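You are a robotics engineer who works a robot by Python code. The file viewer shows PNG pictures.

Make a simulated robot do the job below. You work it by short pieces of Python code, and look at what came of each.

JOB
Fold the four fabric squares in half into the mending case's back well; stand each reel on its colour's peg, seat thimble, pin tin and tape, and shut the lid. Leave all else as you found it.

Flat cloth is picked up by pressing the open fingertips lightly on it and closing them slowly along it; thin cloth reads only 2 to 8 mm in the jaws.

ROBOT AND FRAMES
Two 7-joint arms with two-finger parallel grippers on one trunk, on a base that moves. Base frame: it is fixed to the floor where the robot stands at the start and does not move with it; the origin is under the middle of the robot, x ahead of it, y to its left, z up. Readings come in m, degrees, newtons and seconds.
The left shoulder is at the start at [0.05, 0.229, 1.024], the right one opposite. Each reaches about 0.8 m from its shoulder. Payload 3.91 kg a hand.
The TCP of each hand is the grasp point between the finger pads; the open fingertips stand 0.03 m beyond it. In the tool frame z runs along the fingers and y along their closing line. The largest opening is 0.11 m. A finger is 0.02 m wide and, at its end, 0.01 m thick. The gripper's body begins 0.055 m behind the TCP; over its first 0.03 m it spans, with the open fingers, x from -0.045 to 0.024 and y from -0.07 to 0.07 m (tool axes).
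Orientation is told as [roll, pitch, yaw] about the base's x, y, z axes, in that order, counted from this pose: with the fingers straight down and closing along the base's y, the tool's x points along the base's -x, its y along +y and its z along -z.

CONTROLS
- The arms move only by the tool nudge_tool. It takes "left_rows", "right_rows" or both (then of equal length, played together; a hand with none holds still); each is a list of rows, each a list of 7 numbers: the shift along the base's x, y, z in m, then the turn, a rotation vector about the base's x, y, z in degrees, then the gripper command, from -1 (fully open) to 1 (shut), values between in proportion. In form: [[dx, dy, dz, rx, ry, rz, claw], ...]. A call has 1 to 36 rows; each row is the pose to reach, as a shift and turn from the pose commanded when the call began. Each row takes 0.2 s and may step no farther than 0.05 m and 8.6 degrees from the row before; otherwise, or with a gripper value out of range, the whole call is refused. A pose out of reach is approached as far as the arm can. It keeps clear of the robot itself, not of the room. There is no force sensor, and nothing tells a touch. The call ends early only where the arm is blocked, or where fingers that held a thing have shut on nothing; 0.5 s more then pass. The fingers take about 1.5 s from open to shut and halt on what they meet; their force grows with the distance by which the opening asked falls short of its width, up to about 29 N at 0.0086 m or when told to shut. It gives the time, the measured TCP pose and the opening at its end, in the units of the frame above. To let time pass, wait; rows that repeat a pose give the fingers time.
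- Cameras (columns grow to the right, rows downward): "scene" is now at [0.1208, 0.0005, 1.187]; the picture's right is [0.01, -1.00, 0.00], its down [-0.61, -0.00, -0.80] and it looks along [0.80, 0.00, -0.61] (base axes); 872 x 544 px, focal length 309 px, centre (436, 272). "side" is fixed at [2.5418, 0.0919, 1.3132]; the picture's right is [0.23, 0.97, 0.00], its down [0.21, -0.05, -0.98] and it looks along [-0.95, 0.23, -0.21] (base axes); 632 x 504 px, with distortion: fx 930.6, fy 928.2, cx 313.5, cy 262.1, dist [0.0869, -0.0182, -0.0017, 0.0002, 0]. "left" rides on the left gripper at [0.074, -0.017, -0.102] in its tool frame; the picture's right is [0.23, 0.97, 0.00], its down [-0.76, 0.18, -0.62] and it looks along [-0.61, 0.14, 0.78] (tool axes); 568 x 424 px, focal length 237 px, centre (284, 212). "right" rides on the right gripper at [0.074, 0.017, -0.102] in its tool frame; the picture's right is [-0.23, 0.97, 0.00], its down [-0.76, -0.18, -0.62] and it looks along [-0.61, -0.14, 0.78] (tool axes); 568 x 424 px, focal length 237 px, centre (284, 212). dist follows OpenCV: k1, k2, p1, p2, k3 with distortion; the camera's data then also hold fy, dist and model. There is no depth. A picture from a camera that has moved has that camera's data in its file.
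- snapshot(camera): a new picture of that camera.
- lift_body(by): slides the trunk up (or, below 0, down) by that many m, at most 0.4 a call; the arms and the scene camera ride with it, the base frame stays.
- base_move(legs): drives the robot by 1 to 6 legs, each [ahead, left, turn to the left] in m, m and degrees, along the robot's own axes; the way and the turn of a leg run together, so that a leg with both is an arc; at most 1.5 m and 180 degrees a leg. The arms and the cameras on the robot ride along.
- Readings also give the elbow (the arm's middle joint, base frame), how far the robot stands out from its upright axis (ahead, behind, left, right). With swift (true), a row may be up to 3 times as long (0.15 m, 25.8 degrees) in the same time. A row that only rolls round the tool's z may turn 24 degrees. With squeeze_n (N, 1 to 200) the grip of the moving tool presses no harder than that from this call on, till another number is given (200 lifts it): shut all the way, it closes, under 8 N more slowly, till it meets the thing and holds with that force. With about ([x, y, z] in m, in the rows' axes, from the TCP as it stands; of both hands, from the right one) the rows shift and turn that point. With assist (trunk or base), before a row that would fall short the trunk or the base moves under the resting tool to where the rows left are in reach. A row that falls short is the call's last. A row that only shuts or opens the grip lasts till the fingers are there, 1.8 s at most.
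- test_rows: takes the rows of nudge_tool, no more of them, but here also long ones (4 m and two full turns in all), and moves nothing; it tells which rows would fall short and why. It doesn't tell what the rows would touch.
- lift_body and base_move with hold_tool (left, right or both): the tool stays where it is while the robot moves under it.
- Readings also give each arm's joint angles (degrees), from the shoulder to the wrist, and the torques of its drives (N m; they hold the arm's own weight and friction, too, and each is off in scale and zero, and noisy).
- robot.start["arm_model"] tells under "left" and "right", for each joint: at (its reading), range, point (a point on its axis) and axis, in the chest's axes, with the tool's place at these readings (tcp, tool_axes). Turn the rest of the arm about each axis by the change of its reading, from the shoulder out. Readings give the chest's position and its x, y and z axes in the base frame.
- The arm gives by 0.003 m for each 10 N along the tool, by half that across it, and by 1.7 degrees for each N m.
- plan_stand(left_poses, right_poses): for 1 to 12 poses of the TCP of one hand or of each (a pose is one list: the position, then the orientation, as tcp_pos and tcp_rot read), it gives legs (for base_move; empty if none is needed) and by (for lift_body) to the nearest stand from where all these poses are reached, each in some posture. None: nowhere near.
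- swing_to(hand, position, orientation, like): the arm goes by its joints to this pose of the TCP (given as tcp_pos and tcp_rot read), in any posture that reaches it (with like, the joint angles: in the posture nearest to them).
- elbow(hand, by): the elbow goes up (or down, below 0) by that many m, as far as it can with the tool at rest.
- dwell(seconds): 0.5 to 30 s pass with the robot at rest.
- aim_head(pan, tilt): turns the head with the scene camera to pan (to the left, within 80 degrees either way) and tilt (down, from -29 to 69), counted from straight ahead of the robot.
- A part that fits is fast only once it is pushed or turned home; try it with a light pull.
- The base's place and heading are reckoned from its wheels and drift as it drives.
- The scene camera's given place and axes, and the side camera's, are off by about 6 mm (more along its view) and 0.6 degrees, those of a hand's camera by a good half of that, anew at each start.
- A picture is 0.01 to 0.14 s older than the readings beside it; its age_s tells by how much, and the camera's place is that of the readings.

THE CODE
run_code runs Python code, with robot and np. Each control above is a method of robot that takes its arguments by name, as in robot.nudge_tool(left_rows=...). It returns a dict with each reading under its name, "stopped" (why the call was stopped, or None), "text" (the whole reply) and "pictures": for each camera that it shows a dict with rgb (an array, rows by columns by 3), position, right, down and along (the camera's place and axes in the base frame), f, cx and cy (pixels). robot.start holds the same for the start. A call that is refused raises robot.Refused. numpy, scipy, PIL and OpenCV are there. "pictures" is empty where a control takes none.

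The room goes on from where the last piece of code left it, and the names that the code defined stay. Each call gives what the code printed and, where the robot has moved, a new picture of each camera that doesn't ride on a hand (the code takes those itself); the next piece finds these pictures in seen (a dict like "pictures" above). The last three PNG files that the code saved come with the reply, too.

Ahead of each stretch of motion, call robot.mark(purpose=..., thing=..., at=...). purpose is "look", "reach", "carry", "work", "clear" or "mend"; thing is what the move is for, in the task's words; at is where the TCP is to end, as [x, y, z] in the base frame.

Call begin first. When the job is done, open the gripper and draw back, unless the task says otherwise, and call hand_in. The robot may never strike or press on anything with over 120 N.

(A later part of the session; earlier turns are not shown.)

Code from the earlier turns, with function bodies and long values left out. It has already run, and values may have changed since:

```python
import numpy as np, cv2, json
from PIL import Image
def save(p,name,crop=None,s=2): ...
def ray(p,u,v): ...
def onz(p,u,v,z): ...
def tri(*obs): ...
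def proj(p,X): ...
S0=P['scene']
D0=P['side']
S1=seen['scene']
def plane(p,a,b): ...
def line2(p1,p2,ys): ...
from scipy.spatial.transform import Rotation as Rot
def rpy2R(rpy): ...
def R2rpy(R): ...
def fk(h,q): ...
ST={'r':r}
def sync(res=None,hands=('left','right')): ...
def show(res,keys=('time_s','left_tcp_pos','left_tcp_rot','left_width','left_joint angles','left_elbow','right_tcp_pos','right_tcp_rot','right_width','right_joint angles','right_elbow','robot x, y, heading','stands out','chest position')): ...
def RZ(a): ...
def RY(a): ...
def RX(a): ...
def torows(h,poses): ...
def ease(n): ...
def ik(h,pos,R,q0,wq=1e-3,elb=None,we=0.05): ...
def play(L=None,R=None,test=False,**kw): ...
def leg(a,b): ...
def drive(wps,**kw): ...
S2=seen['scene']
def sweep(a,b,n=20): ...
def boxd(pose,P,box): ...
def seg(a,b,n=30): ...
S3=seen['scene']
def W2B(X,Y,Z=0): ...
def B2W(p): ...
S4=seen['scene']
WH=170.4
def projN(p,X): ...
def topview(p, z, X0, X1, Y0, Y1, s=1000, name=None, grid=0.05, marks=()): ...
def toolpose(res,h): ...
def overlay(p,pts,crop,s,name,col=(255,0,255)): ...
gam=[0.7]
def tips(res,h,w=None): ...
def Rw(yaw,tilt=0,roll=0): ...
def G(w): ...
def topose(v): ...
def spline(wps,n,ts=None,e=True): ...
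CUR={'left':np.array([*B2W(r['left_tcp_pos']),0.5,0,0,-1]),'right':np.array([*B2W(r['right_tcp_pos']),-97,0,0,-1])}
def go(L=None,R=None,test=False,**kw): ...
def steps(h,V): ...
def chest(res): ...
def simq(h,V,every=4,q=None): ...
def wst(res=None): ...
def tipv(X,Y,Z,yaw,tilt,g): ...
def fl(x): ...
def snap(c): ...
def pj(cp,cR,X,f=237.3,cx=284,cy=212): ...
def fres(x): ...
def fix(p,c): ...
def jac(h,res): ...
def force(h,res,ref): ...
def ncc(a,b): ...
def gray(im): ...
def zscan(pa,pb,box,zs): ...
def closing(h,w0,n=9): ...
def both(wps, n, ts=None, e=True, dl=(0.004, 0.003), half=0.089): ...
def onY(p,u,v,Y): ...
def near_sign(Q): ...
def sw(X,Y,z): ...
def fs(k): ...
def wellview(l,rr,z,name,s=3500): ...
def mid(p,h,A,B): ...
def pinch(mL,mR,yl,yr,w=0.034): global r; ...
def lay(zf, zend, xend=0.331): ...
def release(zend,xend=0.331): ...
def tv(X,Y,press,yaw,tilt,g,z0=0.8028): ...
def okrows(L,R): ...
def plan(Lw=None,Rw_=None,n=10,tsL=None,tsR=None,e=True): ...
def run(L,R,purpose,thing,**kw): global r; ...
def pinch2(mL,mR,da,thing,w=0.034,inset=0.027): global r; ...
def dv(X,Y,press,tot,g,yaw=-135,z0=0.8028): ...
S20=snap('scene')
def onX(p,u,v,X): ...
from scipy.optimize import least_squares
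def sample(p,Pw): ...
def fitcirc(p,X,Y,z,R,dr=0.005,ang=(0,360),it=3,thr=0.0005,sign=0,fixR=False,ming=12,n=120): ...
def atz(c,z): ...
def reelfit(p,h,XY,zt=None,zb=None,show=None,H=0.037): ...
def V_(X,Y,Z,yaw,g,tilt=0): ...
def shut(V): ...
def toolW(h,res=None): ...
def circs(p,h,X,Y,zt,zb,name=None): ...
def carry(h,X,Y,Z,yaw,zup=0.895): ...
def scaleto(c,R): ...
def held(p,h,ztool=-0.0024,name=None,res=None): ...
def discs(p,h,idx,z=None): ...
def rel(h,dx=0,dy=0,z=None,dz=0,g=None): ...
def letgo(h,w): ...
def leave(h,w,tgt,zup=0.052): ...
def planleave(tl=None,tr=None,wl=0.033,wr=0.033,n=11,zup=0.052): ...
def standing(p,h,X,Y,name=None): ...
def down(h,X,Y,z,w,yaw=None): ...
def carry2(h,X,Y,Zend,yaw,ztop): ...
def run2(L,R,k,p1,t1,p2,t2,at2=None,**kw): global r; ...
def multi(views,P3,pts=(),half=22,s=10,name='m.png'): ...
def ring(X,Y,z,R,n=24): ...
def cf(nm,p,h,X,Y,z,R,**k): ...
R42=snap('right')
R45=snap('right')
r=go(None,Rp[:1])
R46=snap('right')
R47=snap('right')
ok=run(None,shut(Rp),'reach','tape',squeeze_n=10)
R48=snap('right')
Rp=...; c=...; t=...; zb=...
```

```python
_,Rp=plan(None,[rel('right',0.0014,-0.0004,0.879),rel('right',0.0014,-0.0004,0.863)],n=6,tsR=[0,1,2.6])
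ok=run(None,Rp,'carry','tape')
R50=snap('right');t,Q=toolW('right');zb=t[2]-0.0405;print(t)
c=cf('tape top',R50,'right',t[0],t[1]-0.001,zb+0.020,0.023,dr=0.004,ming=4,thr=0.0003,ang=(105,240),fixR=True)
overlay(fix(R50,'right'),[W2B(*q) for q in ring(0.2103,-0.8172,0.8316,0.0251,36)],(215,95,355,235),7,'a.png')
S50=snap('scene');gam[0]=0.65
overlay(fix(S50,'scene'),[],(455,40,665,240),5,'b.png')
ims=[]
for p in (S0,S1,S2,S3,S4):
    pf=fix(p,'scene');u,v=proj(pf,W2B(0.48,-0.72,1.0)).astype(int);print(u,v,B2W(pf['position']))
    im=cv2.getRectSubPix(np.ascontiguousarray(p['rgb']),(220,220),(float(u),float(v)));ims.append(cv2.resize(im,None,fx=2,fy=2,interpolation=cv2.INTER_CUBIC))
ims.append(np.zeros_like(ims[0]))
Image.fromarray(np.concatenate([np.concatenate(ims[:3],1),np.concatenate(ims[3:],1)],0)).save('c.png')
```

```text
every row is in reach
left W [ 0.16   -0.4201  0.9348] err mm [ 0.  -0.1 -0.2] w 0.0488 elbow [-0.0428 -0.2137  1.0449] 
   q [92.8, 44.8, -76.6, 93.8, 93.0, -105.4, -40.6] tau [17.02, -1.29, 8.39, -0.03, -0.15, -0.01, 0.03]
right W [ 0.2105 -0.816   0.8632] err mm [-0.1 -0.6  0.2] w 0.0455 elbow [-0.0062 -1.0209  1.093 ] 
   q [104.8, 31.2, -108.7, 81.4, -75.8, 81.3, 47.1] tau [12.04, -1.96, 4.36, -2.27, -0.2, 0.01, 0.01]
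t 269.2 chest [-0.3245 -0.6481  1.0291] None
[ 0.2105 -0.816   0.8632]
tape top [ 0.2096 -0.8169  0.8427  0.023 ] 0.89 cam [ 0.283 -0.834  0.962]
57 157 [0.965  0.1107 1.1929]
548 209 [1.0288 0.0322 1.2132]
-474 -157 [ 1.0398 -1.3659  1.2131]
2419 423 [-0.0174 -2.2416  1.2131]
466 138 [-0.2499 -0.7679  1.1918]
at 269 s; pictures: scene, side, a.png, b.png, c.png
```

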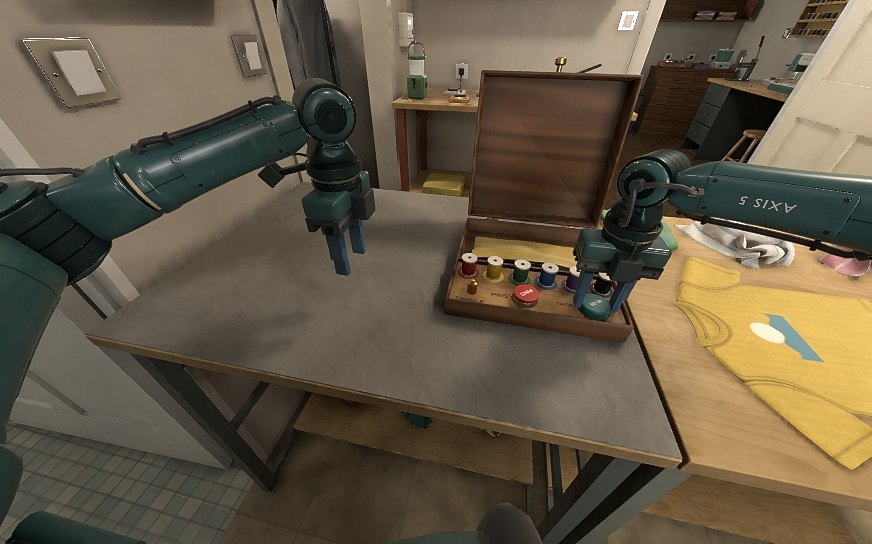

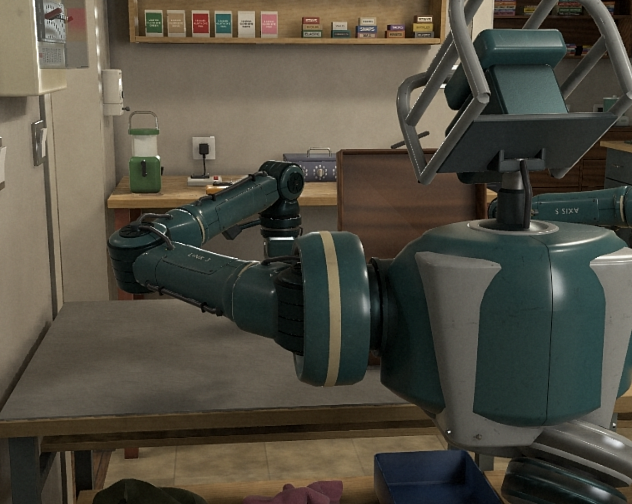

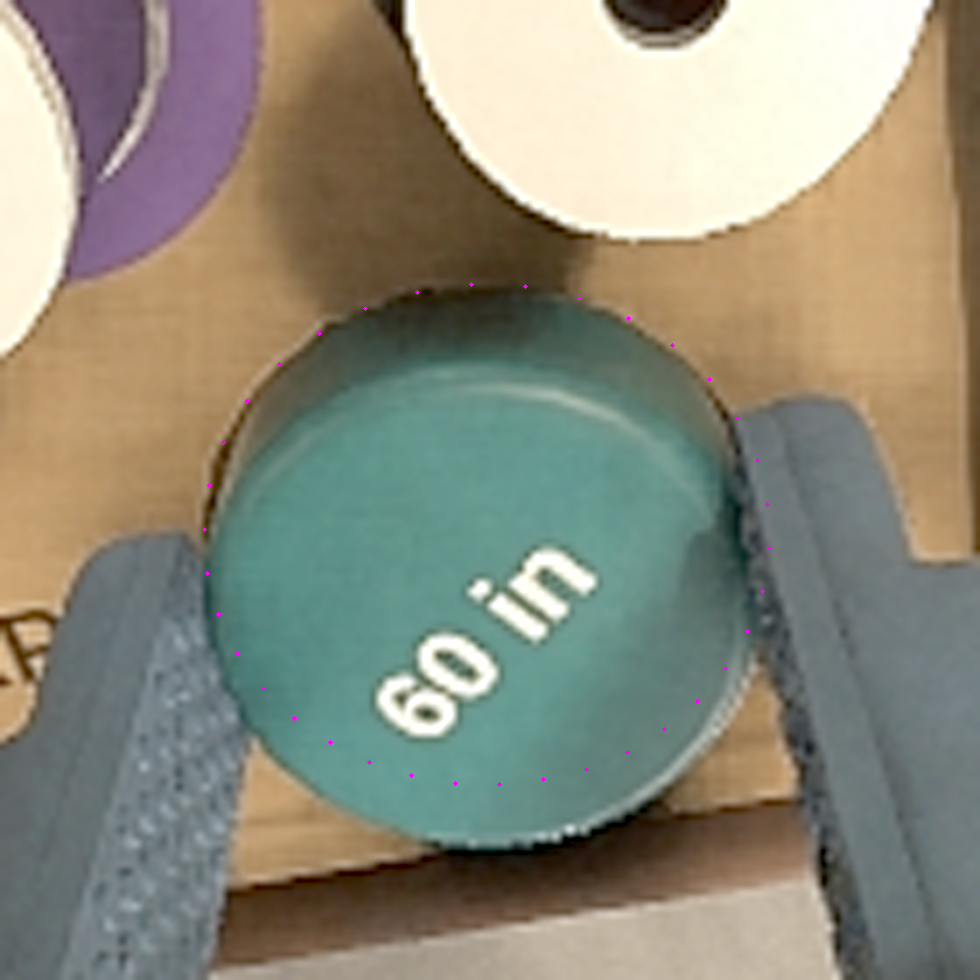

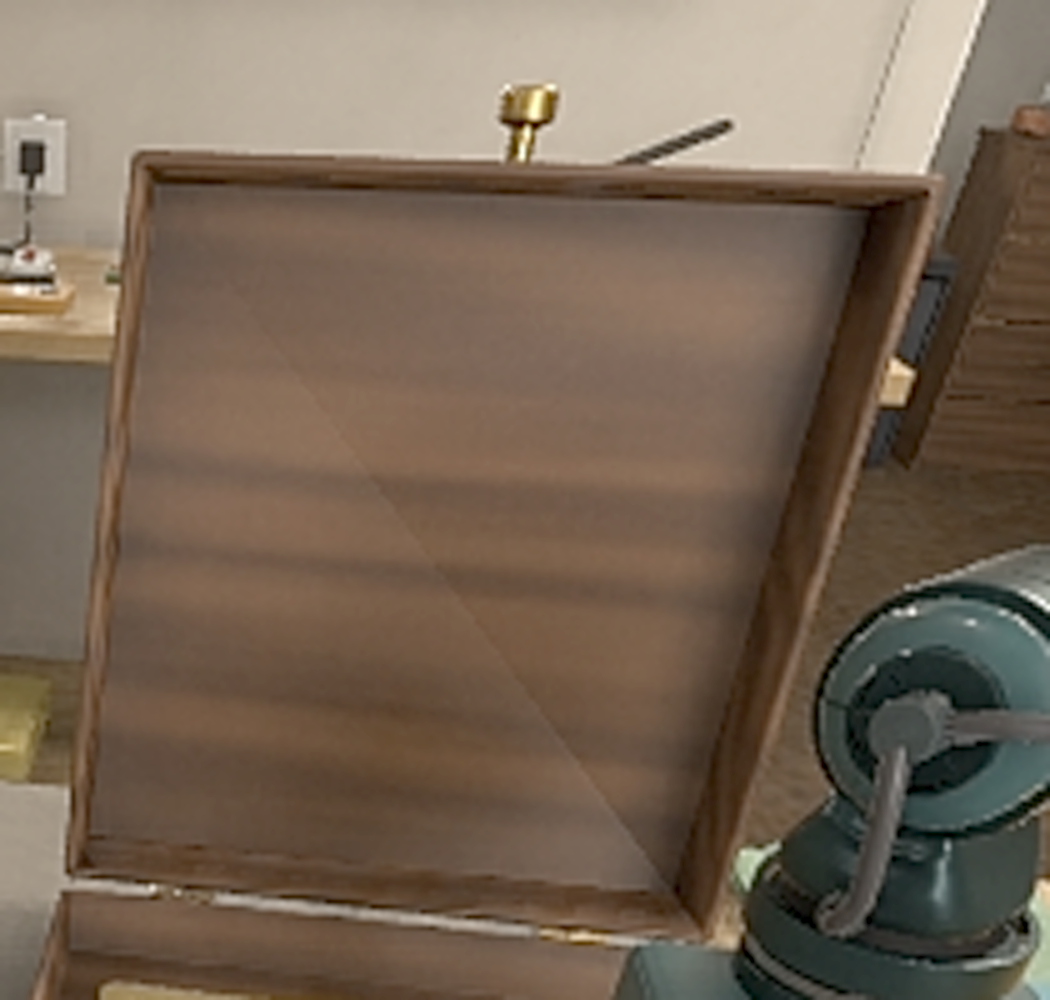

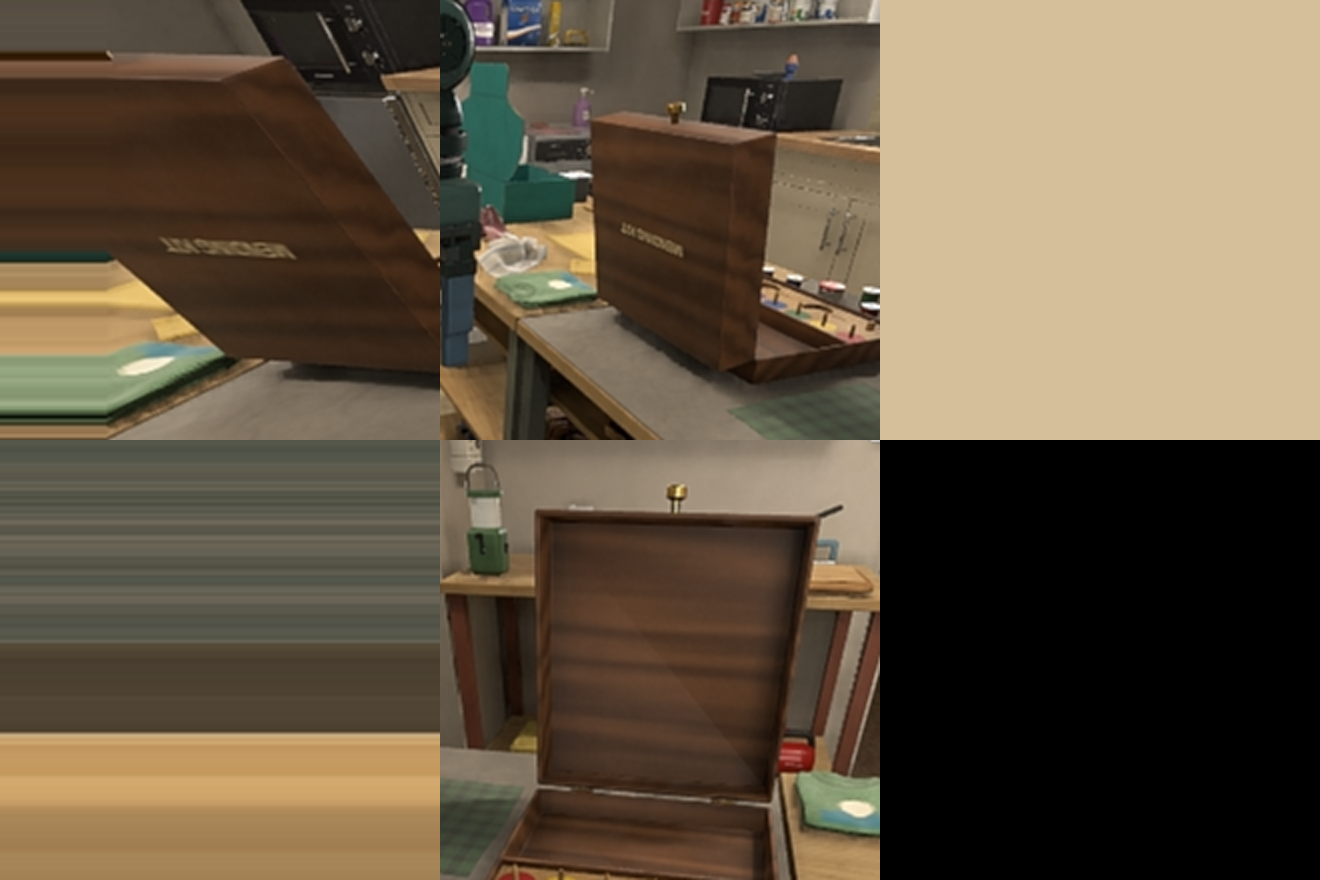

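```python
print(r['text'])
Sf=fix(S50,'scene')
def sp(a,b): return (455+a/5,40+b/5)
for nm,(a,b),Y in (('top left',(134,153),-0.572),('top right',(943,178),-0.867),('bot left',(66,872),-0.572),('bot right',(712,937),-0.867),('box back left',(62,892),-0.572),('inner top right',(868,209),-0.860),('inner bot right',(678,892),-0.860),('knob head',(529,105),-0.7195),('knob top',(530,88),-0.7195)):
    o,d=ray(Sf,*sp(a,b));ow=B2W(o);dw=B2W(o+d)-ow;print(nm,(ow+dw*(Y-ow[1])/dw[1]).round(4),'dir',(dw/dw[0]).round(4))
print(B2W(Sf['position']))
gam[0]=0.65
overlay(fix(S4,'scene'),[],(380,35,560,235),5,'a.png')
overlay(fix(S1,'scene'),[],(490,130,670,310),5,'b.png')
save(D0,'c.png',None,2)
```

```text
time_s: 269.2
left_tcp_pos: [1.0037, 0.3882, 0.9348]
left_tcp_rot: [-0.1, 0.2, 80.3]
left_width: 0.0488
left_joint angles: [92.8, 44.8, -76.6, 93.8, 93.0, -105.4, -40.6]
left_joint torques: [17.02, -1.29, 8.39, -0.03, -0.15, -0.01, 0.03]
left_elbow: [1.1692, 0.1509, 1.0449]
right_tcp_pos: [1.0199, 0.787, 0.8632]
right_tcp_rot: [0.1, 0.1, -9.6]
right_width: 0.0455
right_joint angles: [104.8, 31.2, -108.7, 81.4, -75.8, 81.3, 47.1]
right_joint torques: [12.04, -1.96, 4.36, -2.27, -0.2, 0.01, 0.01]
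right_elbow: [1.2678, 0.9529, 1.093]
right joints allow a turn about the tool's z of: [130.0, -220.0]
trunk travel left (down, up): [-0.248, 0.255]
robot x, y, heading: [1.519, 0.5289, 170.4]
stands out: [0.64, 0.3, 0.5, 0.45]
chest position: [1.5194, 0.5322, 1.0291]
chest axes: [[-0.9864, 0.1646, 0.0], [-0.1646, -0.9864, 0.0], [0.0, 0.0, 1.0]]
head pan, tilt: [11.9, 37.9]
top left [ 0.5454 -0.572   1.1309] dir [ 1.      0.0778 -0.088 ]
top right [ 0.5173 -0.867   1.132 ] dir [ 1.     -0.3274 -0.0899]
bot left [ 0.48   -0.572   0.8398] dir [ 1.      0.0852 -0.5212]
bot right [ 0.4682 -0.867   0.8451] dir [ 1.     -0.3513 -0.5224]
box back left [ 0.4658 -0.572   0.8363] dir [ 1.      0.087  -0.5374]
inner top right [ 0.5663 -0.86    1.1167] dir [ 1.     -0.2976 -0.104 ]
inner bot right [ 0.5108 -0.86    0.8447] dir [ 1.     -0.3206 -0.4919]
knob head [ 0.5278 -0.7195  1.1507] dir [ 1.     -0.1216 -0.0631]
knob top [ 0.5354 -0.7195  1.1556] dir [ 1.     -0.1203 -0.0559]
[-0.2053 -0.6304  1.197 ]
at 269 s; pictures: a.png, b.png, c.png
```

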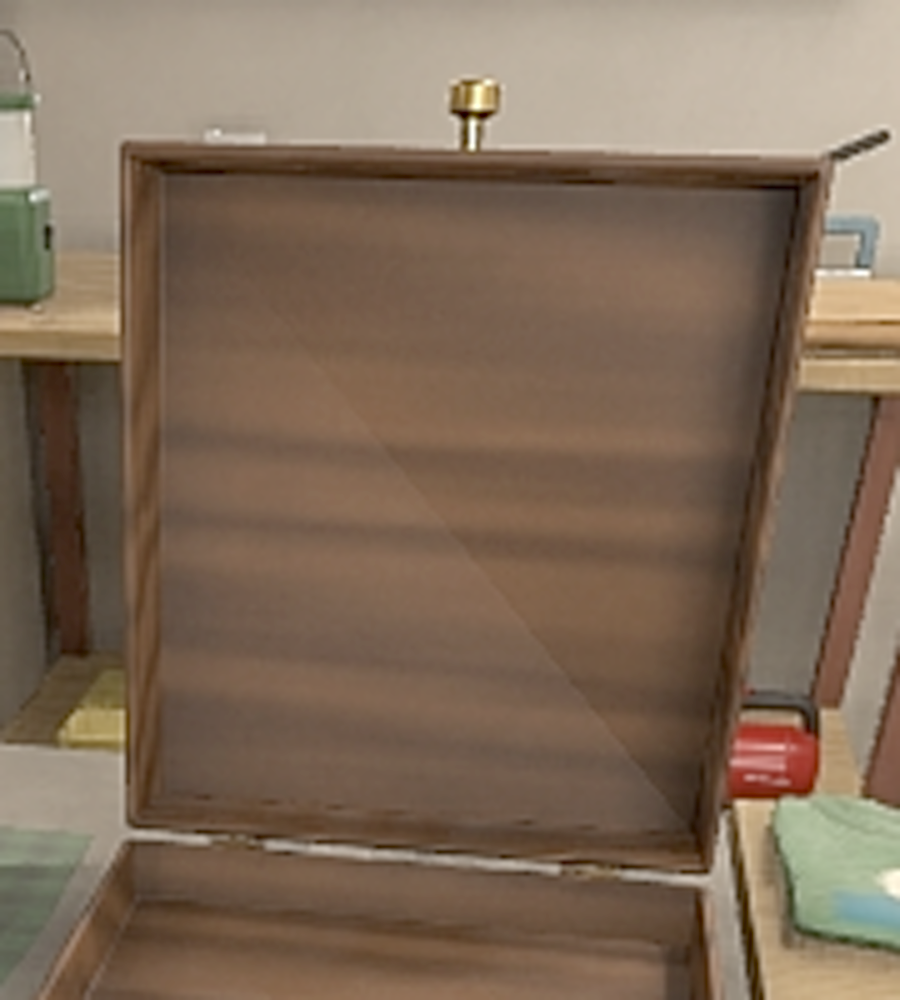

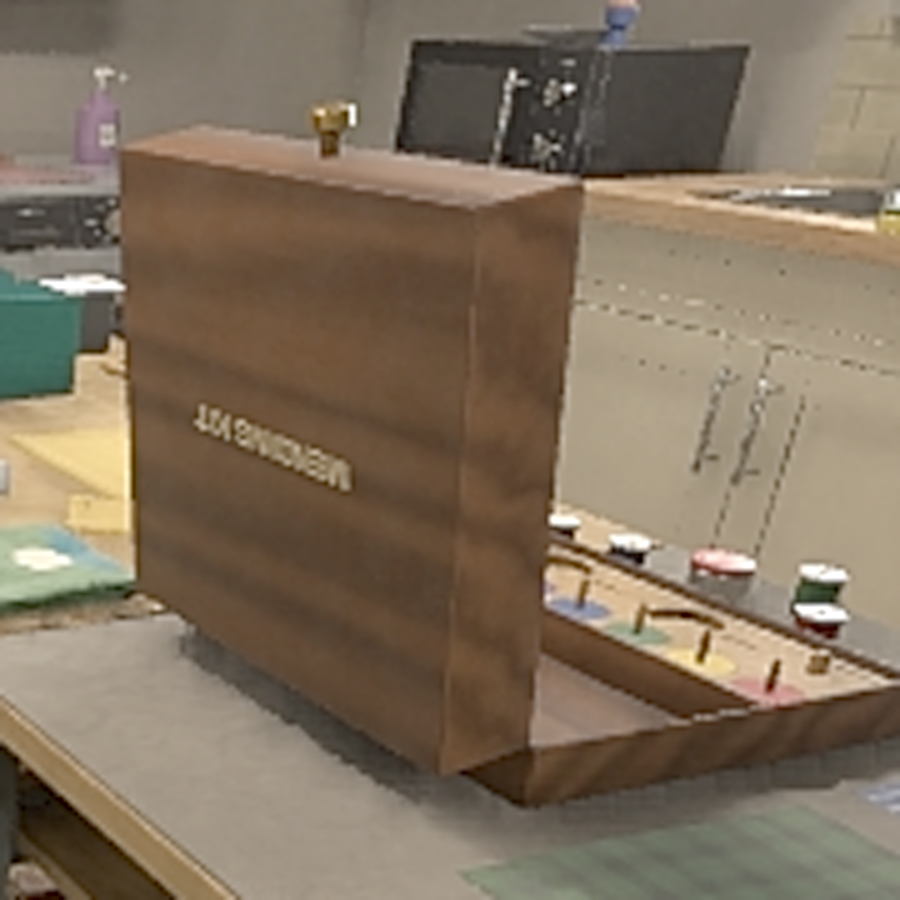

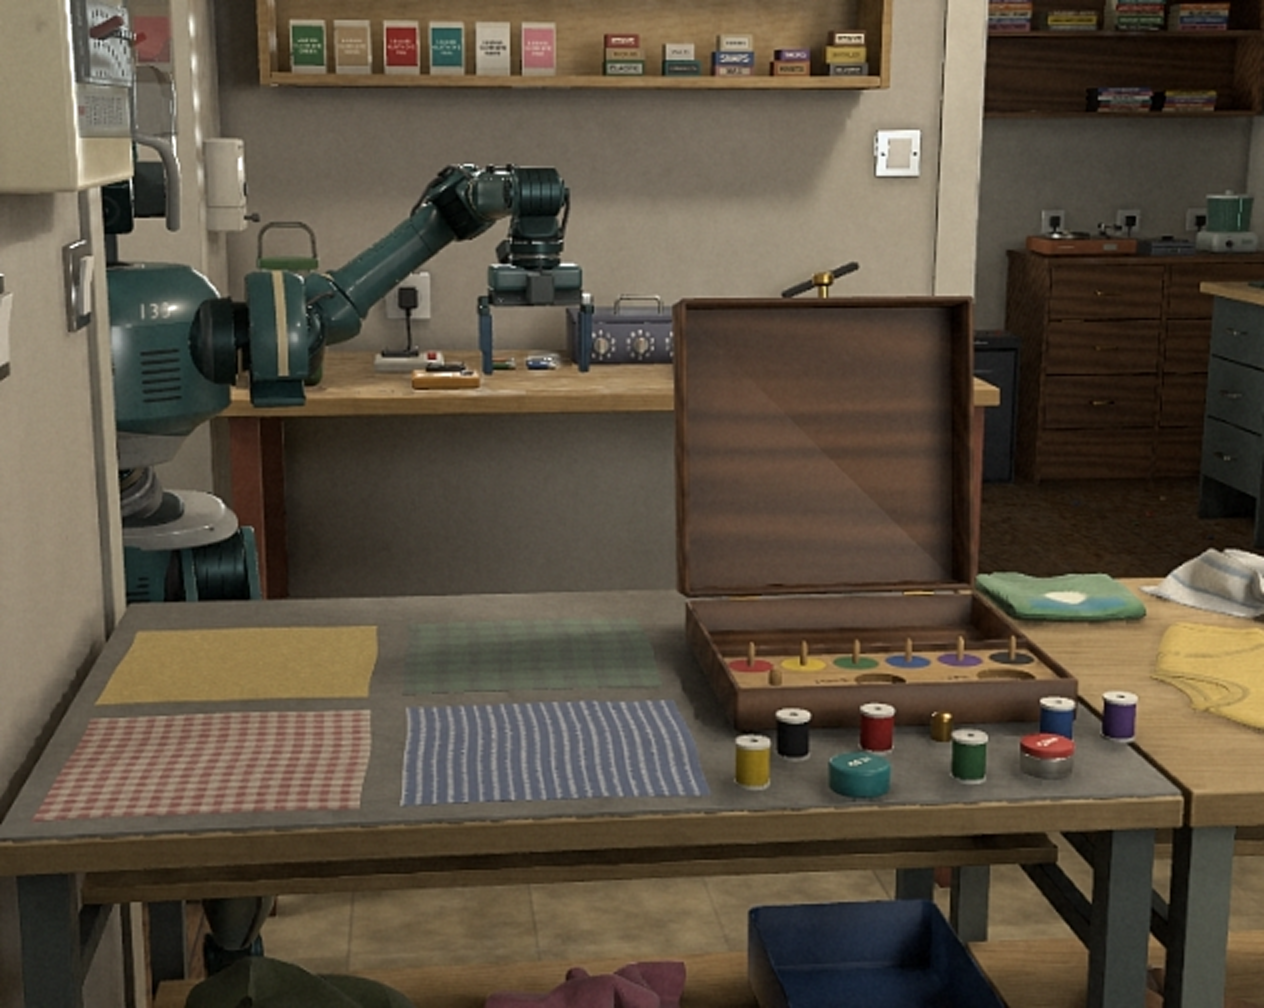

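```python
def lidpt(m,th,rho,hh,Y):
    a=np.radians(th);return np.array([m[0]-rho*np.cos(a)+hh*np.sin(a),Y,m[1]+rho*np.sin(a)+hh*np.cos(a)])
S1f,S4f=fix(S1,'scene'),fix(S4,'scene')
def model(v):
    Xh,zh,th,r0,Ln,T,rk,hk,YL,YR=v[:10];m=(Xh,zh);YM=(YL+YR)/2
    P=lambda rho,hh,Y:lidpt(m,th,rho,hh,Y)
    o=[]
    for (a,b),X in (((134,153),P(Ln,0,YL)),((943,178),P(Ln,0,YR)),((66,872),P(r0,0,YL)),((712,937),P(r0,0,YR)),((529,105),P(rk,hk,YM)),((62,892),np.array([Xh-r0,YL,zh]))):
        o.append((0,455+a/5,40+b/5,X))
    for (u,w),X in (((445.3,298),None),):pass
    for (a,b),X in (((122,143),P(Ln,0,YL)),((833,160),P(Ln,0,YR)),((127,826),P(r0,0,YL)),((712,872),P(r0,0,YR)),((476,97),P(rk,hk,YM))):
        o.append((1,380+a/5,35+b/5,X))
    for (a,b),X in (((583,183),P(Ln,0,YL)),((476,210),P(Ln,T,YL)),((121,150),P(Ln,T,YR)),((196,127),P(Ln,0,YR)),((442,774),P(r0,T,YL)),((138,594),P(r0,T,YR)),((524,806),np.array([Xh-r0,YL,0.80])),((332,115),P(rk,hk,YM)),((331,155),P(Ln,hk,YM)),
                    ((772,692),np.array([0.261,-0.599,0.832])),((703,662),np.array([0.2605,-0.6466,0.832])),((638,633),np.array([0.26,-0.694,0.832])),((580,607),np.array([0.2594,-0.7417,0.832])),((819,668),np.array([0.207,-0.611,0.832]))):
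        o.append((2,490+a/5,130+b/5,X))
    return o
def resid(v):
    e=[]
    for k,u,w,X in model(v):
        if k==0: p=Sf
        else:
            d=v[10:13] if k==1 else v[13:16];p=S4f if k==1 else S1f
            c0=np.array([0.4,-0.72,0]);X=RZ(d[2])@(X-c0)+c0+np.r_[d[:2],0]
        e+=list(proj(p,W2B(*X))-np.array([u,w]))
    # front corners of the box in the S20 scene picture
    for (a,b),X in (((95,575),[v[0]-v[4],v[8],v[1]]),((1230,745),[v[0]-v[4],v[9],v[1]])):
        e+=list(proj(fix(S20,'scene'),W2B(*X))-np.array([430+a/6,200+b/6]))
    return np.r_[e,v[10:12]/0.01,v[12]/0.7,v[13:15]/0.05,v[15]/3]
v0=np.r_[0.468,0.838,100,0.003,0.297,0.055,0.32,0.027,-0.572,-0.867,0,0,0,0,0,0]
s=least_squares(resid,v0,x_scale=np.r_[[0.001]*2,0.3,[0.001]*9,0.3,0.001,0.001,0.3]);print(s.x.round(4),np.abs(s.fun).max(),np.sqrt(np.mean(s.fun**2)))
LM=s.x;print('knob',lidpt(LM,LM[2],LM[6],LM[7],(LM[8]+LM[9])/2),'closed',lidpt(LM,0,LM[6],LM[7],0))
print(robot.start['arm_model']['right'])
```

```text
[  0.4705   0.8384 100.0331   0.0054   0.2986   0.0566   0.32     0.0182  -0.5725  -0.867   -0.0016  -0.0028  -0.2753  -0.0536   0.0041   3.0443] 1.379301067181359 0.5384295964836947
knob [ 0.5442 -0.7198  1.1503] closed [0.1505 0.     0.8566]
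{'at': [108.92, 26.48, -79.16, 124.0, -64.82, 96.15, -79.51], 'range': [[-66.0, 170.0], [-23.0, 147.0], [-147.0, 147.0], [2.0, 144.0], [-164.0, 164.0], [-115.0, 115.0], [-172.0, 172.0]], 'point': [[0.05, -0.1646, 0.0], [0.05, -0.229, 0.0], [0.1287, -0.2705, 0.027], [0.3196, -0.3496, 0.0964], [0.3202, -0.2533, 0.1146], [0.2834, -0.0537, 0.1356], [0.2832, -0.054, 0.0806]], 'axis': [[0.0, -1.0, 0.0], [0.3242, 0.0, -0.946], [0.8468, -0.4458, 0.2902], [-0.3977, -0.1684, 0.9019], [-0.1807, 0.9781, 0.1029], [-0.9833, -0.182, 0.0042], [-0.0034, -0.0049, -1.0]], 'slides': [False, False, False, False, False, False, False], 'tcp': [0.2827, -0.0547, -0.0544], 'tool_axes': [[-1.0, 0.0, 0.0034], [0.0, 1.0, -0.0049], [-0.0034, -0.0049, -1.0]]}
at 269 s; pictures: none, as the robot has not moved
```

```python
HG=np.array([0.4725,0.8375]);RK,HK,YK=0.32,0.019,-0.723;BACK=0.018
def knobpose(th,tilt,g=1,dr=0.0,back=BACK):
    k=lidpt(HG,th,RK+dr,HK,YK);a=np.radians(tilt)
    return np.array([k[0]-back*np.sin(a),k[1],k[2]+back*np.cos(a),-180,tilt,0,g])
def tiltof(th): return np.interp(th,[0,100],[38,80])
ARC=[knobpose(th,tiltof(th)) for th in np.linspace(100,0,26)]
def hyp(V,turn,back=0,lift=0):
    ax=B2W(r['chest position']);out=[]
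    for v in V:
        p=RZ(-turn)@(np.array([v[0]+back-ax[0],v[1]-ax[1],0]))+np.array([ax[0],ax[1],v[2]-lift])
        out.append((W2B(*p),RZ(-turn)@Rw(*v[3:6]),v[6]))
    return out
def simP(h,PP,q,every=4):
    c,C=chest(r)
    for i,(p_,Q,_) in enumerate(PP):
        q,e,a,el=ik(h,C.T@(p_-c),C.T@Q,q)
        if i%every==0 or i==len(PP)-1: print(i,q.round(0),round(e,4),round(a,1),'elbow(chest)',el.round(3))
    return q
pre=V_(0.42,-0.735,1.165,-180,G(0.045),tilt=76)
c=CUR['right'].copy();c[6]=G(0.052)
A=spline([c,V_(c[0],c[1],0.90,-180,G(0.052),2),V_(0.25,-0.80,1.0,-180,G(0.05),28),V_(0.33,-0.765,1.11,-180,G(0.048),56),pre],14)
print(np.round(A,3)[:,[0,1,2,4]]);print(steps('right',A))
q=simP('right',hyp(A,0),r['right_joint angles'])
for turn in(18,):
    print('turn',turn)
    mid=[hyp([pre],t_)[0] for t_ in np.linspace(0,turn,5)]
    app=hyp(spline([pre,ARC[0]],4),turn,0.005)
    PP=mid+app+hyp(ARC,turn,0.005)
    simP('right',PP,q)
    print(robot.test_rows(right_rows=torows('right',hyp(A[1::2],0)+mid[1::2]+app[1::2]+hyp(ARC[::2]+ARC[-1:],turn,0.005)))['text'])
print('no turn:',robot.test_rows(right_rows=torows('right',hyp(A[1::2]+list(spline([pre,ARC[0]],10,e=False)),0)))['text'])
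Sf=fix(S50,'scene')
for nm,(u,v) in(('switch1',(70,70)),('switch2',(248,55)),('door frame',(60,255))):
    o,d=ray(Sf,u,v);ow=B2W(o);dw=B2W(o+d)-ow;print(nm,(ow+dw*(0-ow[1])/dw[1]).round(3))
```

```text
[[ 0.211 -0.815  0.88   0.597]
 [ 0.211 -0.815  0.902  2.215]
 [ 0.215 -0.814  0.927  6.468]
 [ 0.226 -0.81   0.955 14.134]
 [ 0.241 -0.804  0.984 23.336]
 [ 0.257 -0.797  1.013 31.28 ]
 [ 0.275 -0.789  1.043 38.579]
 [ 0.295 -0.78   1.072 45.597]
 [ 0.317 -0.77   1.097 52.263]
 [ 0.339 -0.762  1.118 58.501]
 [ 0.362 -0.753  1.135 64.121]
 [ 0.384 -0.746  1.148 68.986]
 [ 0.404 -0.74   1.158 72.983]
 [ 0.42  -0.735  1.165 76.   ]]
(np.float64(0.0365), np.float64(9.2))
0 [ 106.   31. -108.   82.  -75.   83.   47.] 0.0 0.0 elbow(chest) [ 0.315 -0.374  0.072]
4 [ 117.   33. -105.   89.  -87.   77.   55.] 0.0 0.0 elbow(chest) [ 0.293 -0.383  0.118]
8 [ 122.   26. -105.   81. -106.   65.   61.] 0.0 0.0 elbow(chest) [ 0.295 -0.349  0.149]
12 [ 119.   14. -106.   60. -123.   49.   65.] 0.0 0.0 elbow(chest) [ 0.321 -0.286  0.141]
13 [ 117.   11. -107.   55. -125.   46.   66.] 0.0 0.0 elbow(chest) [ 0.326 -0.271  0.136]
turn 18
0 [ 117.   11. -107.   55. -125.   46.   66.] 0.0 0.0 elbow(chest) [ 0.326 -0.271  0.136]
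4 [ 126.   41. -112.   81. -133.   58.   73.] 0.0 0.0 elbow(chest) [ 0.255 -0.417  0.138]
8 [ 112.   23. -111.   39. -129.   37.   61.] 0.0 0.0 elbow(chest) [ 0.323 -0.333  0.104]
12 [ 121.   33. -111.   64. -129.   51.   66.] 0.0 0.0 elbow(chest) [ 0.285 -0.383  0.132]
16 [ 129.   41. -111.   87. -124.   66.   70.] 0.0 0.0 elbow(chest) [ 0.246 -0.42   0.147]
20 [ 133.   47. -110.  105. -119.   77.   77.] 0.0 0.0 elbow(chest) [ 0.22  -0.443  0.148]
24 [ 133.   51. -111.  120. -115.   83.   86.] 0.0 0.0 elbow(chest) [ 0.208 -0.457  0.14 ]
28 [ 130.   52. -113.  131. -114.   85.   96.] 0.0 0.0 elbow(chest) [ 0.212 -0.463  0.125]
32 [ 121.   52. -117.  136. -119.   83.  104.] 0.0 0.0 elbow(chest) [ 0.231 -0.461  0.1  ]
34 [ 116.   51. -120.  136. -123.   81.  107.] 0.0 0.0 elbow(chest) [ 0.242 -0.459  0.082]
every row is in reach
no turn: right hand would fall short: row 13, 14, 15, 16, 17 (row 13: the arm is stretched; short by 0.006 m and 0.0 degrees; no clear posture reaches the last pose from here; it does with the base 0.1 m ahead and 0.0 to the left; with assist the robot looks for a place from which the rows are in reach)
switch1 [0.213 0.    1.148]
switch2 [0.599 0.    1.146]
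door frame [0.055 0.    0.928]
at 269 s; pictures: scene, side
```

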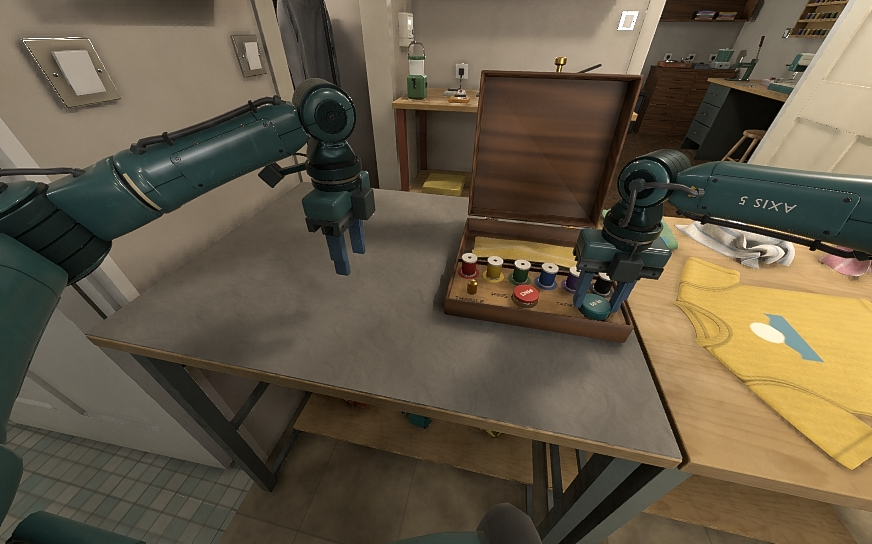

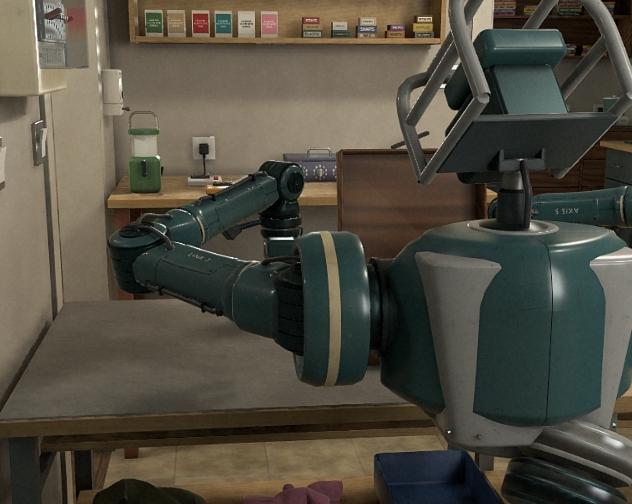

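```python
a=letgo('right',0.052);sv=CUR['right'].copy();CUR['right']=a[-1];c=CUR['right']
_,A=plan(None,[V_(c[0],c[1],0.90,-180,G(0.052),2),V_(0.25,-0.80,1.0,-180,G(0.05),28),V_(0.33,-0.76,1.11,-180,G(0.048),56),V_(0.42,-0.728,1.165,-180,G(0.045),76)],n=15)
CUR['right']=sv;A=a+A;print(len(A))
run2(None,A,1,'clear','tape','reach','lid')
R51=snap('right');S51=snap('scene');save(R51,'a.png',None,2);overlay(fix(S51,'scene'),[],(435,205,645,345),6,'b.png')
```

```text
16
every row is in reach
left W [ 0.16   -0.4201  0.9348] err mm [ 0.  -0.1 -0.2] w 0.0488 elbow [-0.0428 -0.2137  1.0449] 
   q [92.9, 44.8, -76.5, 93.8, 93.1, -105.5, -40.6] tau [16.82, -1.36, 8.41, -0.27, -0.12, 0.03, 0.06]
right W [ 0.4201 -0.728   1.1652] err mm [ 0.1 -0.   0.2] w 0.0464 elbow [ 0.0025 -0.9122  1.165 ] 
   q [117.3, 10.2, -106.6, 54.0, -124.8, 46.5, 65.5] tau [12.96, 0.57, 3.1, -3.29, -0.68, -0.38, 0.0]
t 273.4 chest [-0.3245 -0.6482  1.0282] None
at 273 s; pictures: scene, side, a.png, b.png
```

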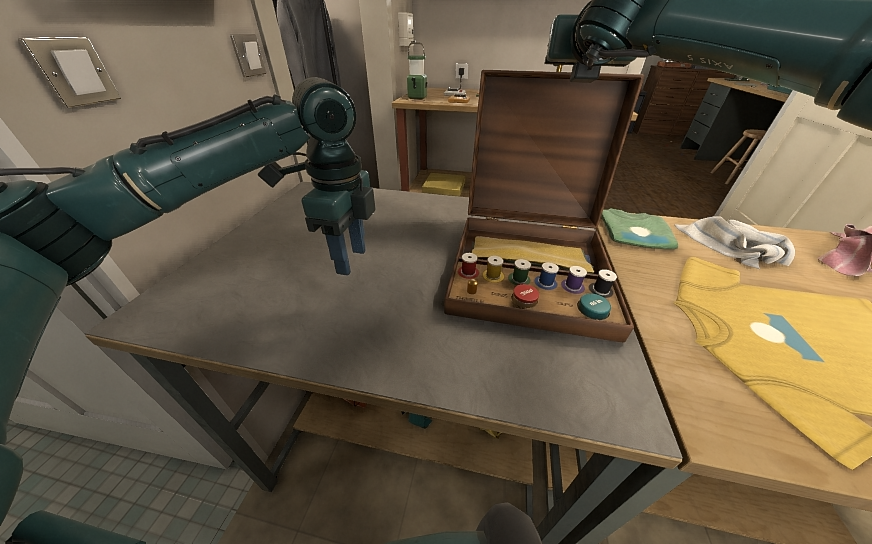

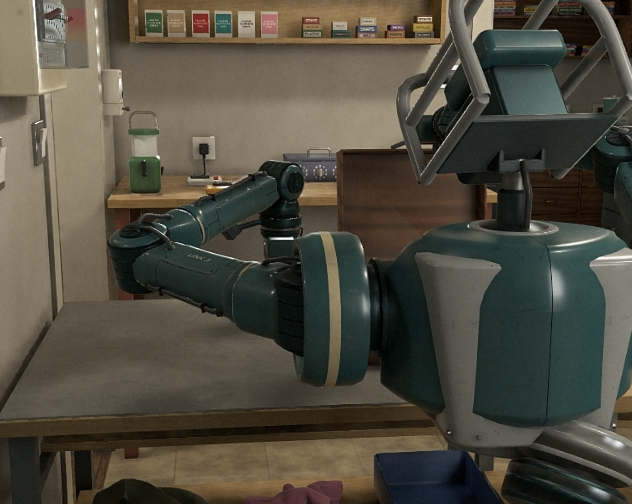

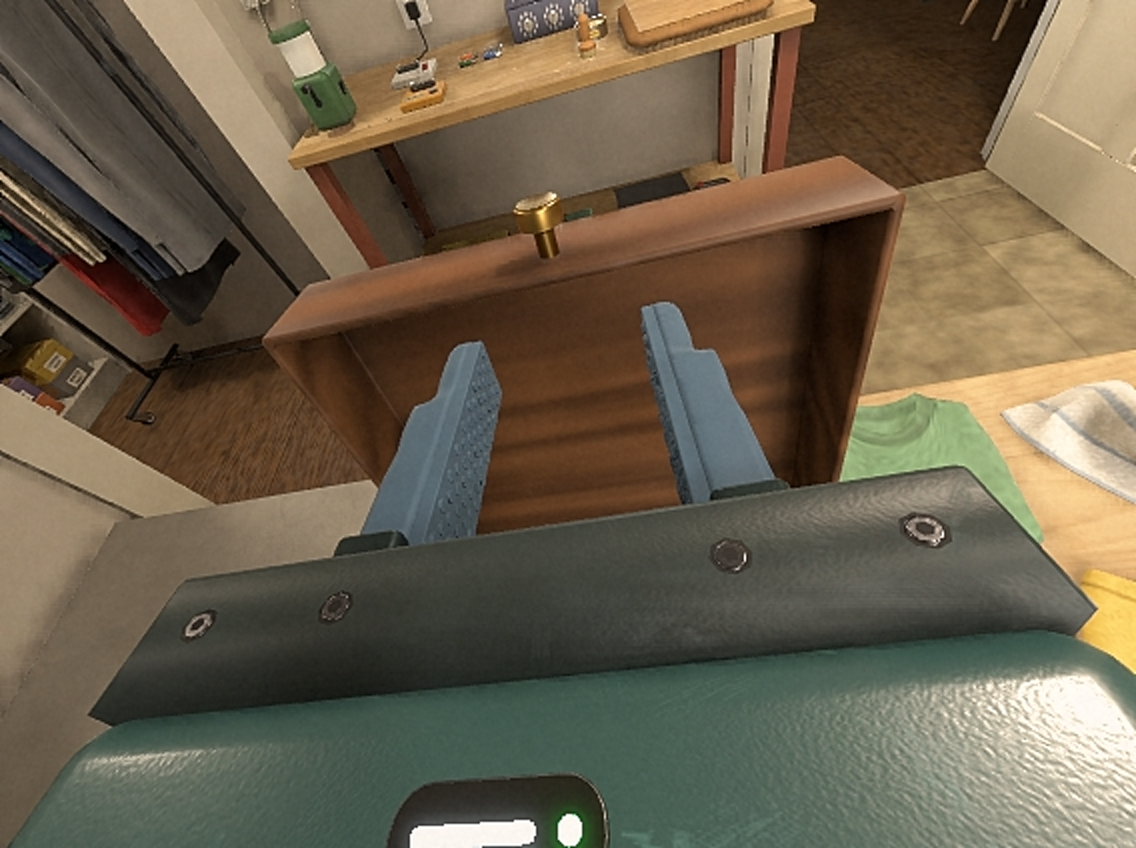

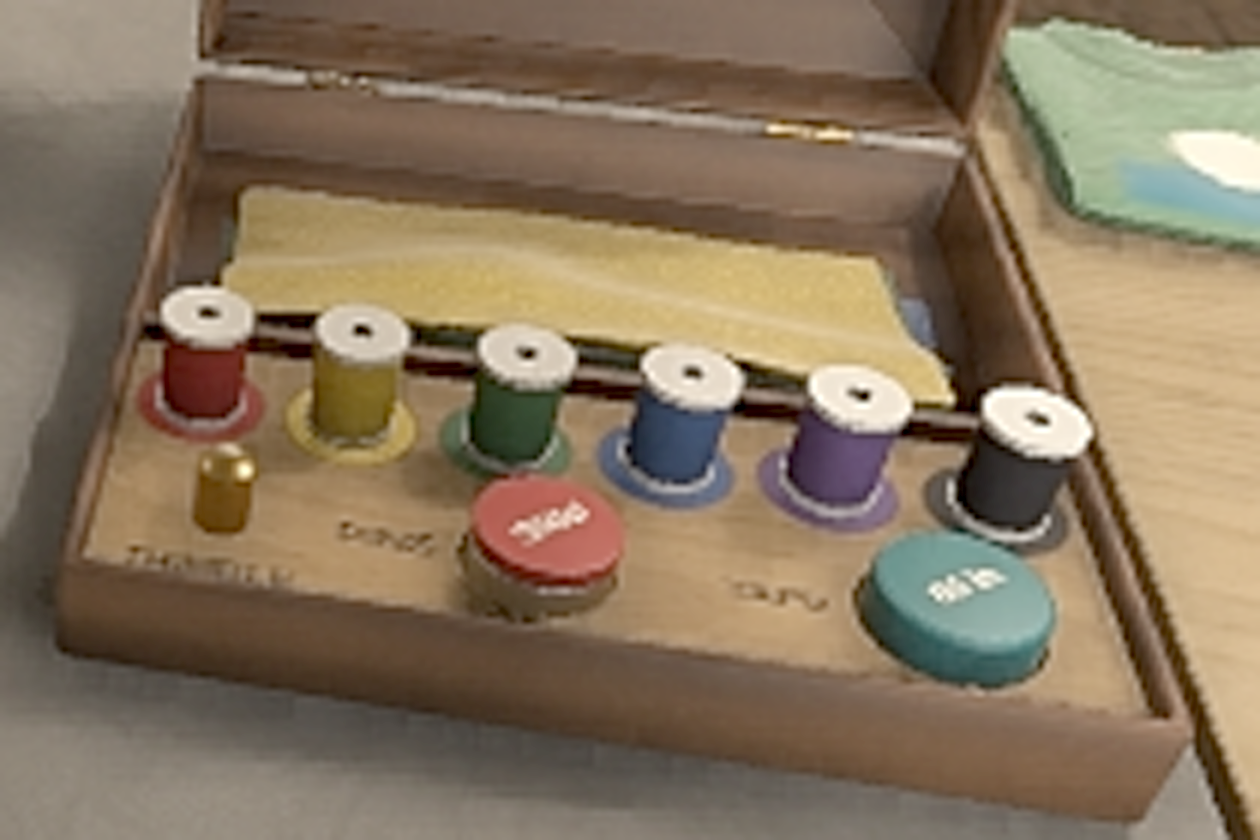

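```python
Rf=fix(R51,'right');X,e=tri((Rf,538/2,214/2),(fix(S50,'scene'),455+529/5,40+105/5));print('knob',B2W(X),e)
x,y,hd=r['robot x, y, heading'];a=np.radians(WH)
robot.mark(purpose='reach',thing='lid',at=fl(W2B(*CUR['right'][:3])))
legs=[leg([x,y,hd],[x-0.005*np.cos(a),y-0.005*np.sin(a),hd+18])];print(legs)
r=robot.base_move(legs=legs,hold_tool='both');ST['r']=r;print(r['text']);wst()
R52=snap('right');S52=snap('scene');save(R52,'a.png',None,2)
```

```text
knob [ 0.5512 -0.7205  1.1503] [0.0021, 0.0021]
[[-0.004958808843773735, 0.0007853981633974677, 18.0]]
time_s: 276.6
left_tcp_pos: [1.0045, 0.3837, 0.9347]
left_tcp_rot: [-0.1, 0.2, 81.3]
left_width: 0.0488
left_joint angles: [94.6, 15.2, -78.7, 69.8, 89.8, -103.4, -52.9]
left_joint torques: [20.05, -0.68, 7.9, 0.4, -0.17, 0.07, 0.05]
left_elbow: [1.222, 0.1878, 1.0562]
right_tcp_pos: [0.7969, 0.7292, 1.1656]
right_tcp_rot: [0.3, 76.1, -8.6]
right_width: 0.0464
right_joint angles: [125.7, 39.1, -112.9, 78.6, -132.5, 56.8, 72.5]
right_joint torques: [11.23, -3.97, 4.22, -3.63, -0.68, -0.33, -0.02]
right_elbow: [1.2031, 0.8958, 1.169]
trunk travel left (down, up): [-0.248, 0.255]
robot x, y, heading: [1.5247, 0.5293, -171.0]
stands out: [0.72, 0.3, 0.36, 0.48]
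chest position: [1.5245, 0.5321, 1.0283]
chest axes: [[-0.9874, -0.1581, 0.0001], [0.1581, -0.9874, 0.0001], [0.0001, 0.0001, 1.0]]
head pan, tilt: [11.9, 37.9]
left W [ 0.1585 -0.4158  0.9347] err mm [-1.5  4.2 -0.3] w 0.0488 elbow [-0.0887 -0.2589  1.0562] 
   q [94.6, 15.2, -78.7, 69.8, 89.8, -103.4, -52.9] tau [20.05, -0.68, 7.9, 0.4, -0.17, 0.07, 0.05]
right W [ 0.4208 -0.7218  1.1656] err mm [0.8 6.2 0.6] w 0.0464 elbow [ 0.048  -0.9539  1.169 ] 
   q [125.7, 39.1, -112.9, 78.6, -132.5, 56.8, 72.5] tau [11.23, -3.97, 4.22, -3.63, -0.68, -0.33, -0.02]
t 276.6 chest [-0.3295 -0.6488  1.0283] None
at 277 s; pictures: scene, side, a.png
```

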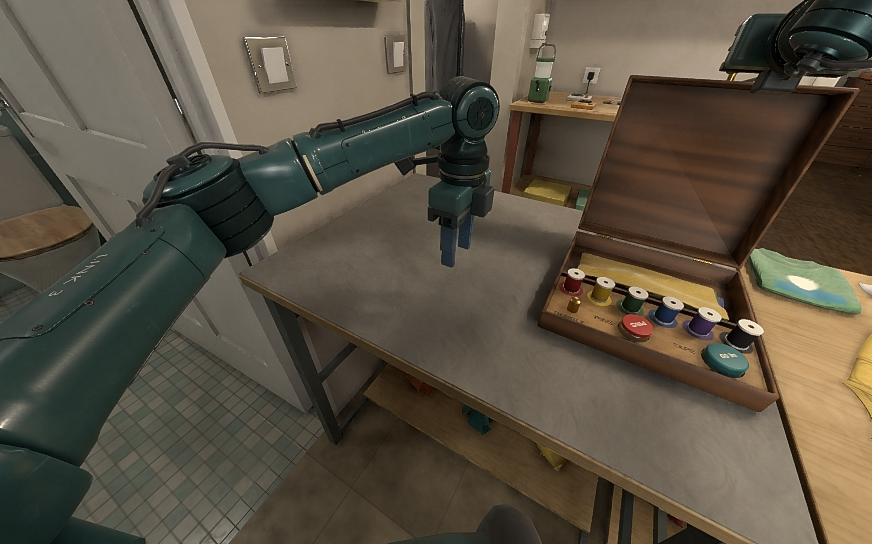

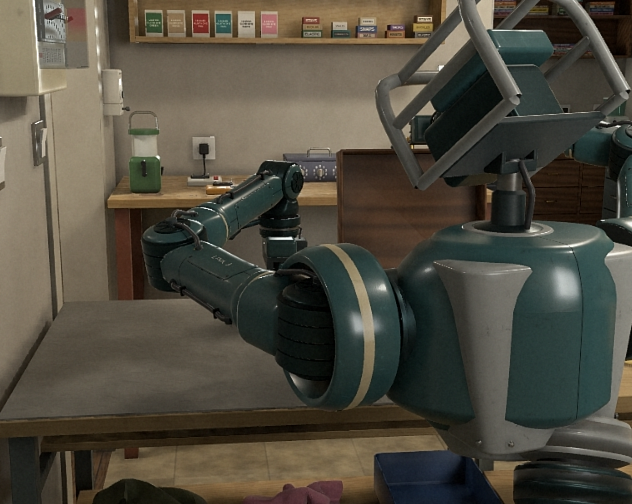

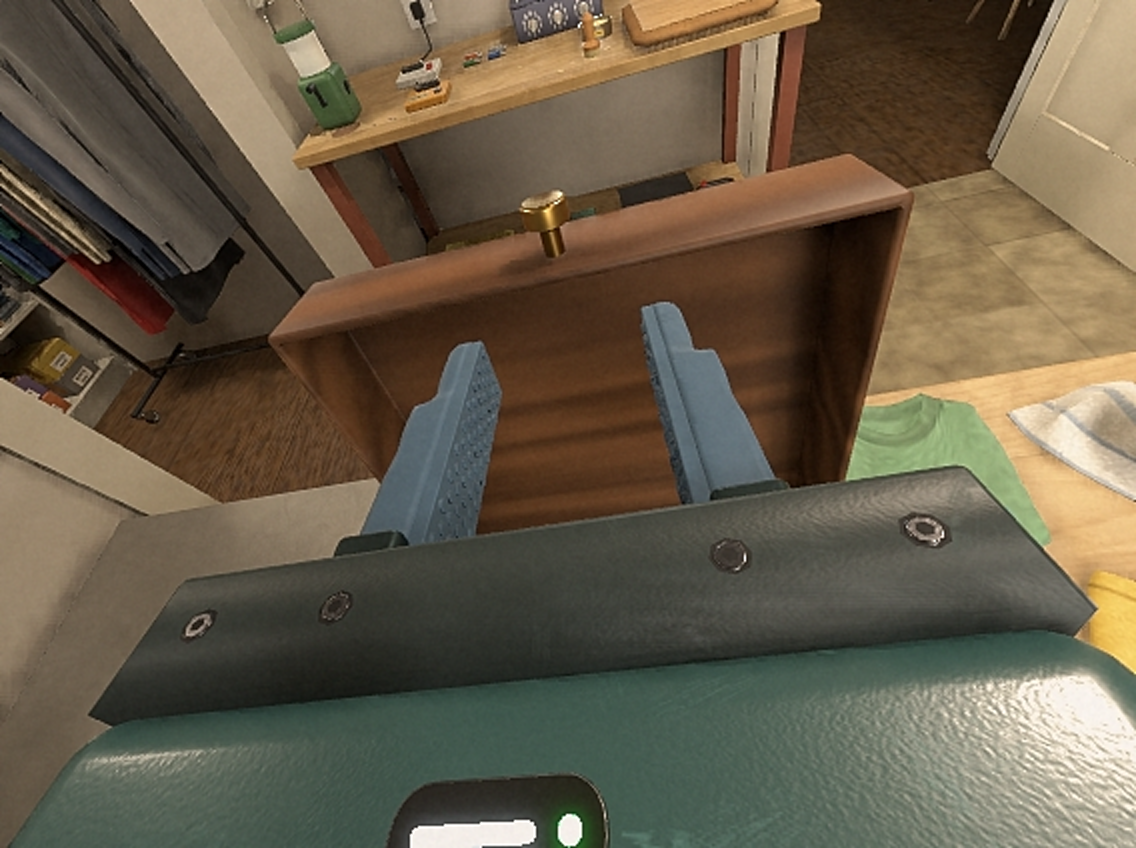

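```python
sync(r)
for h,yaw0 in(('left',-90),('right',-180)):
    t,Q=toolW(h);CUR[h][:3]=t;print(h,Rot.from_matrix(Q@(RZ(-WH)@Rw(*CUR[h][3:6])).T).as_rotvec(degrees=True).round(2))
out=[]
for S in(S51,S52):
    pf=fix(S,'scene');pp=[]
    for i in range(6):
        c=fitcirc(pf,0.26,-0.599-0.0475*i,0.868,0.014,dr=0.007,sign=-1,ming=5,thr=0.0008);pp.append([c['X'],c['Y']])
    out.append(np.array(pp));print(np.round(pp,4).T,np.degrees(np.polyfit(out[-1][:,1],out[-1][:,0],1)[0]))
gam[0]=0.8
overlay(fix(R52,'right'),[],(125,65,295,185),7,'a.png');overlay(fix(R52,'right'),[],(330,65,470,165),7,'b.png')
```

```text
left [0.2 0.1 0.9]
right [-0.07 -0.1   0.71]
[[ 0.2592  0.2594  0.2587  0.2579  0.2578  0.2566]
 [-0.5991 -0.6462 -0.6945 -0.742  -0.7885 -0.8362]] 0.6342480516063678
[[ 0.258   0.2584  0.2578  0.2581  0.2579  0.2571]
 [-0.595  -0.6417 -0.6898 -0.7373 -0.7836 -0.8313]] 0.19443258467942873
at 277 s; pictures: a.png, b.png
```

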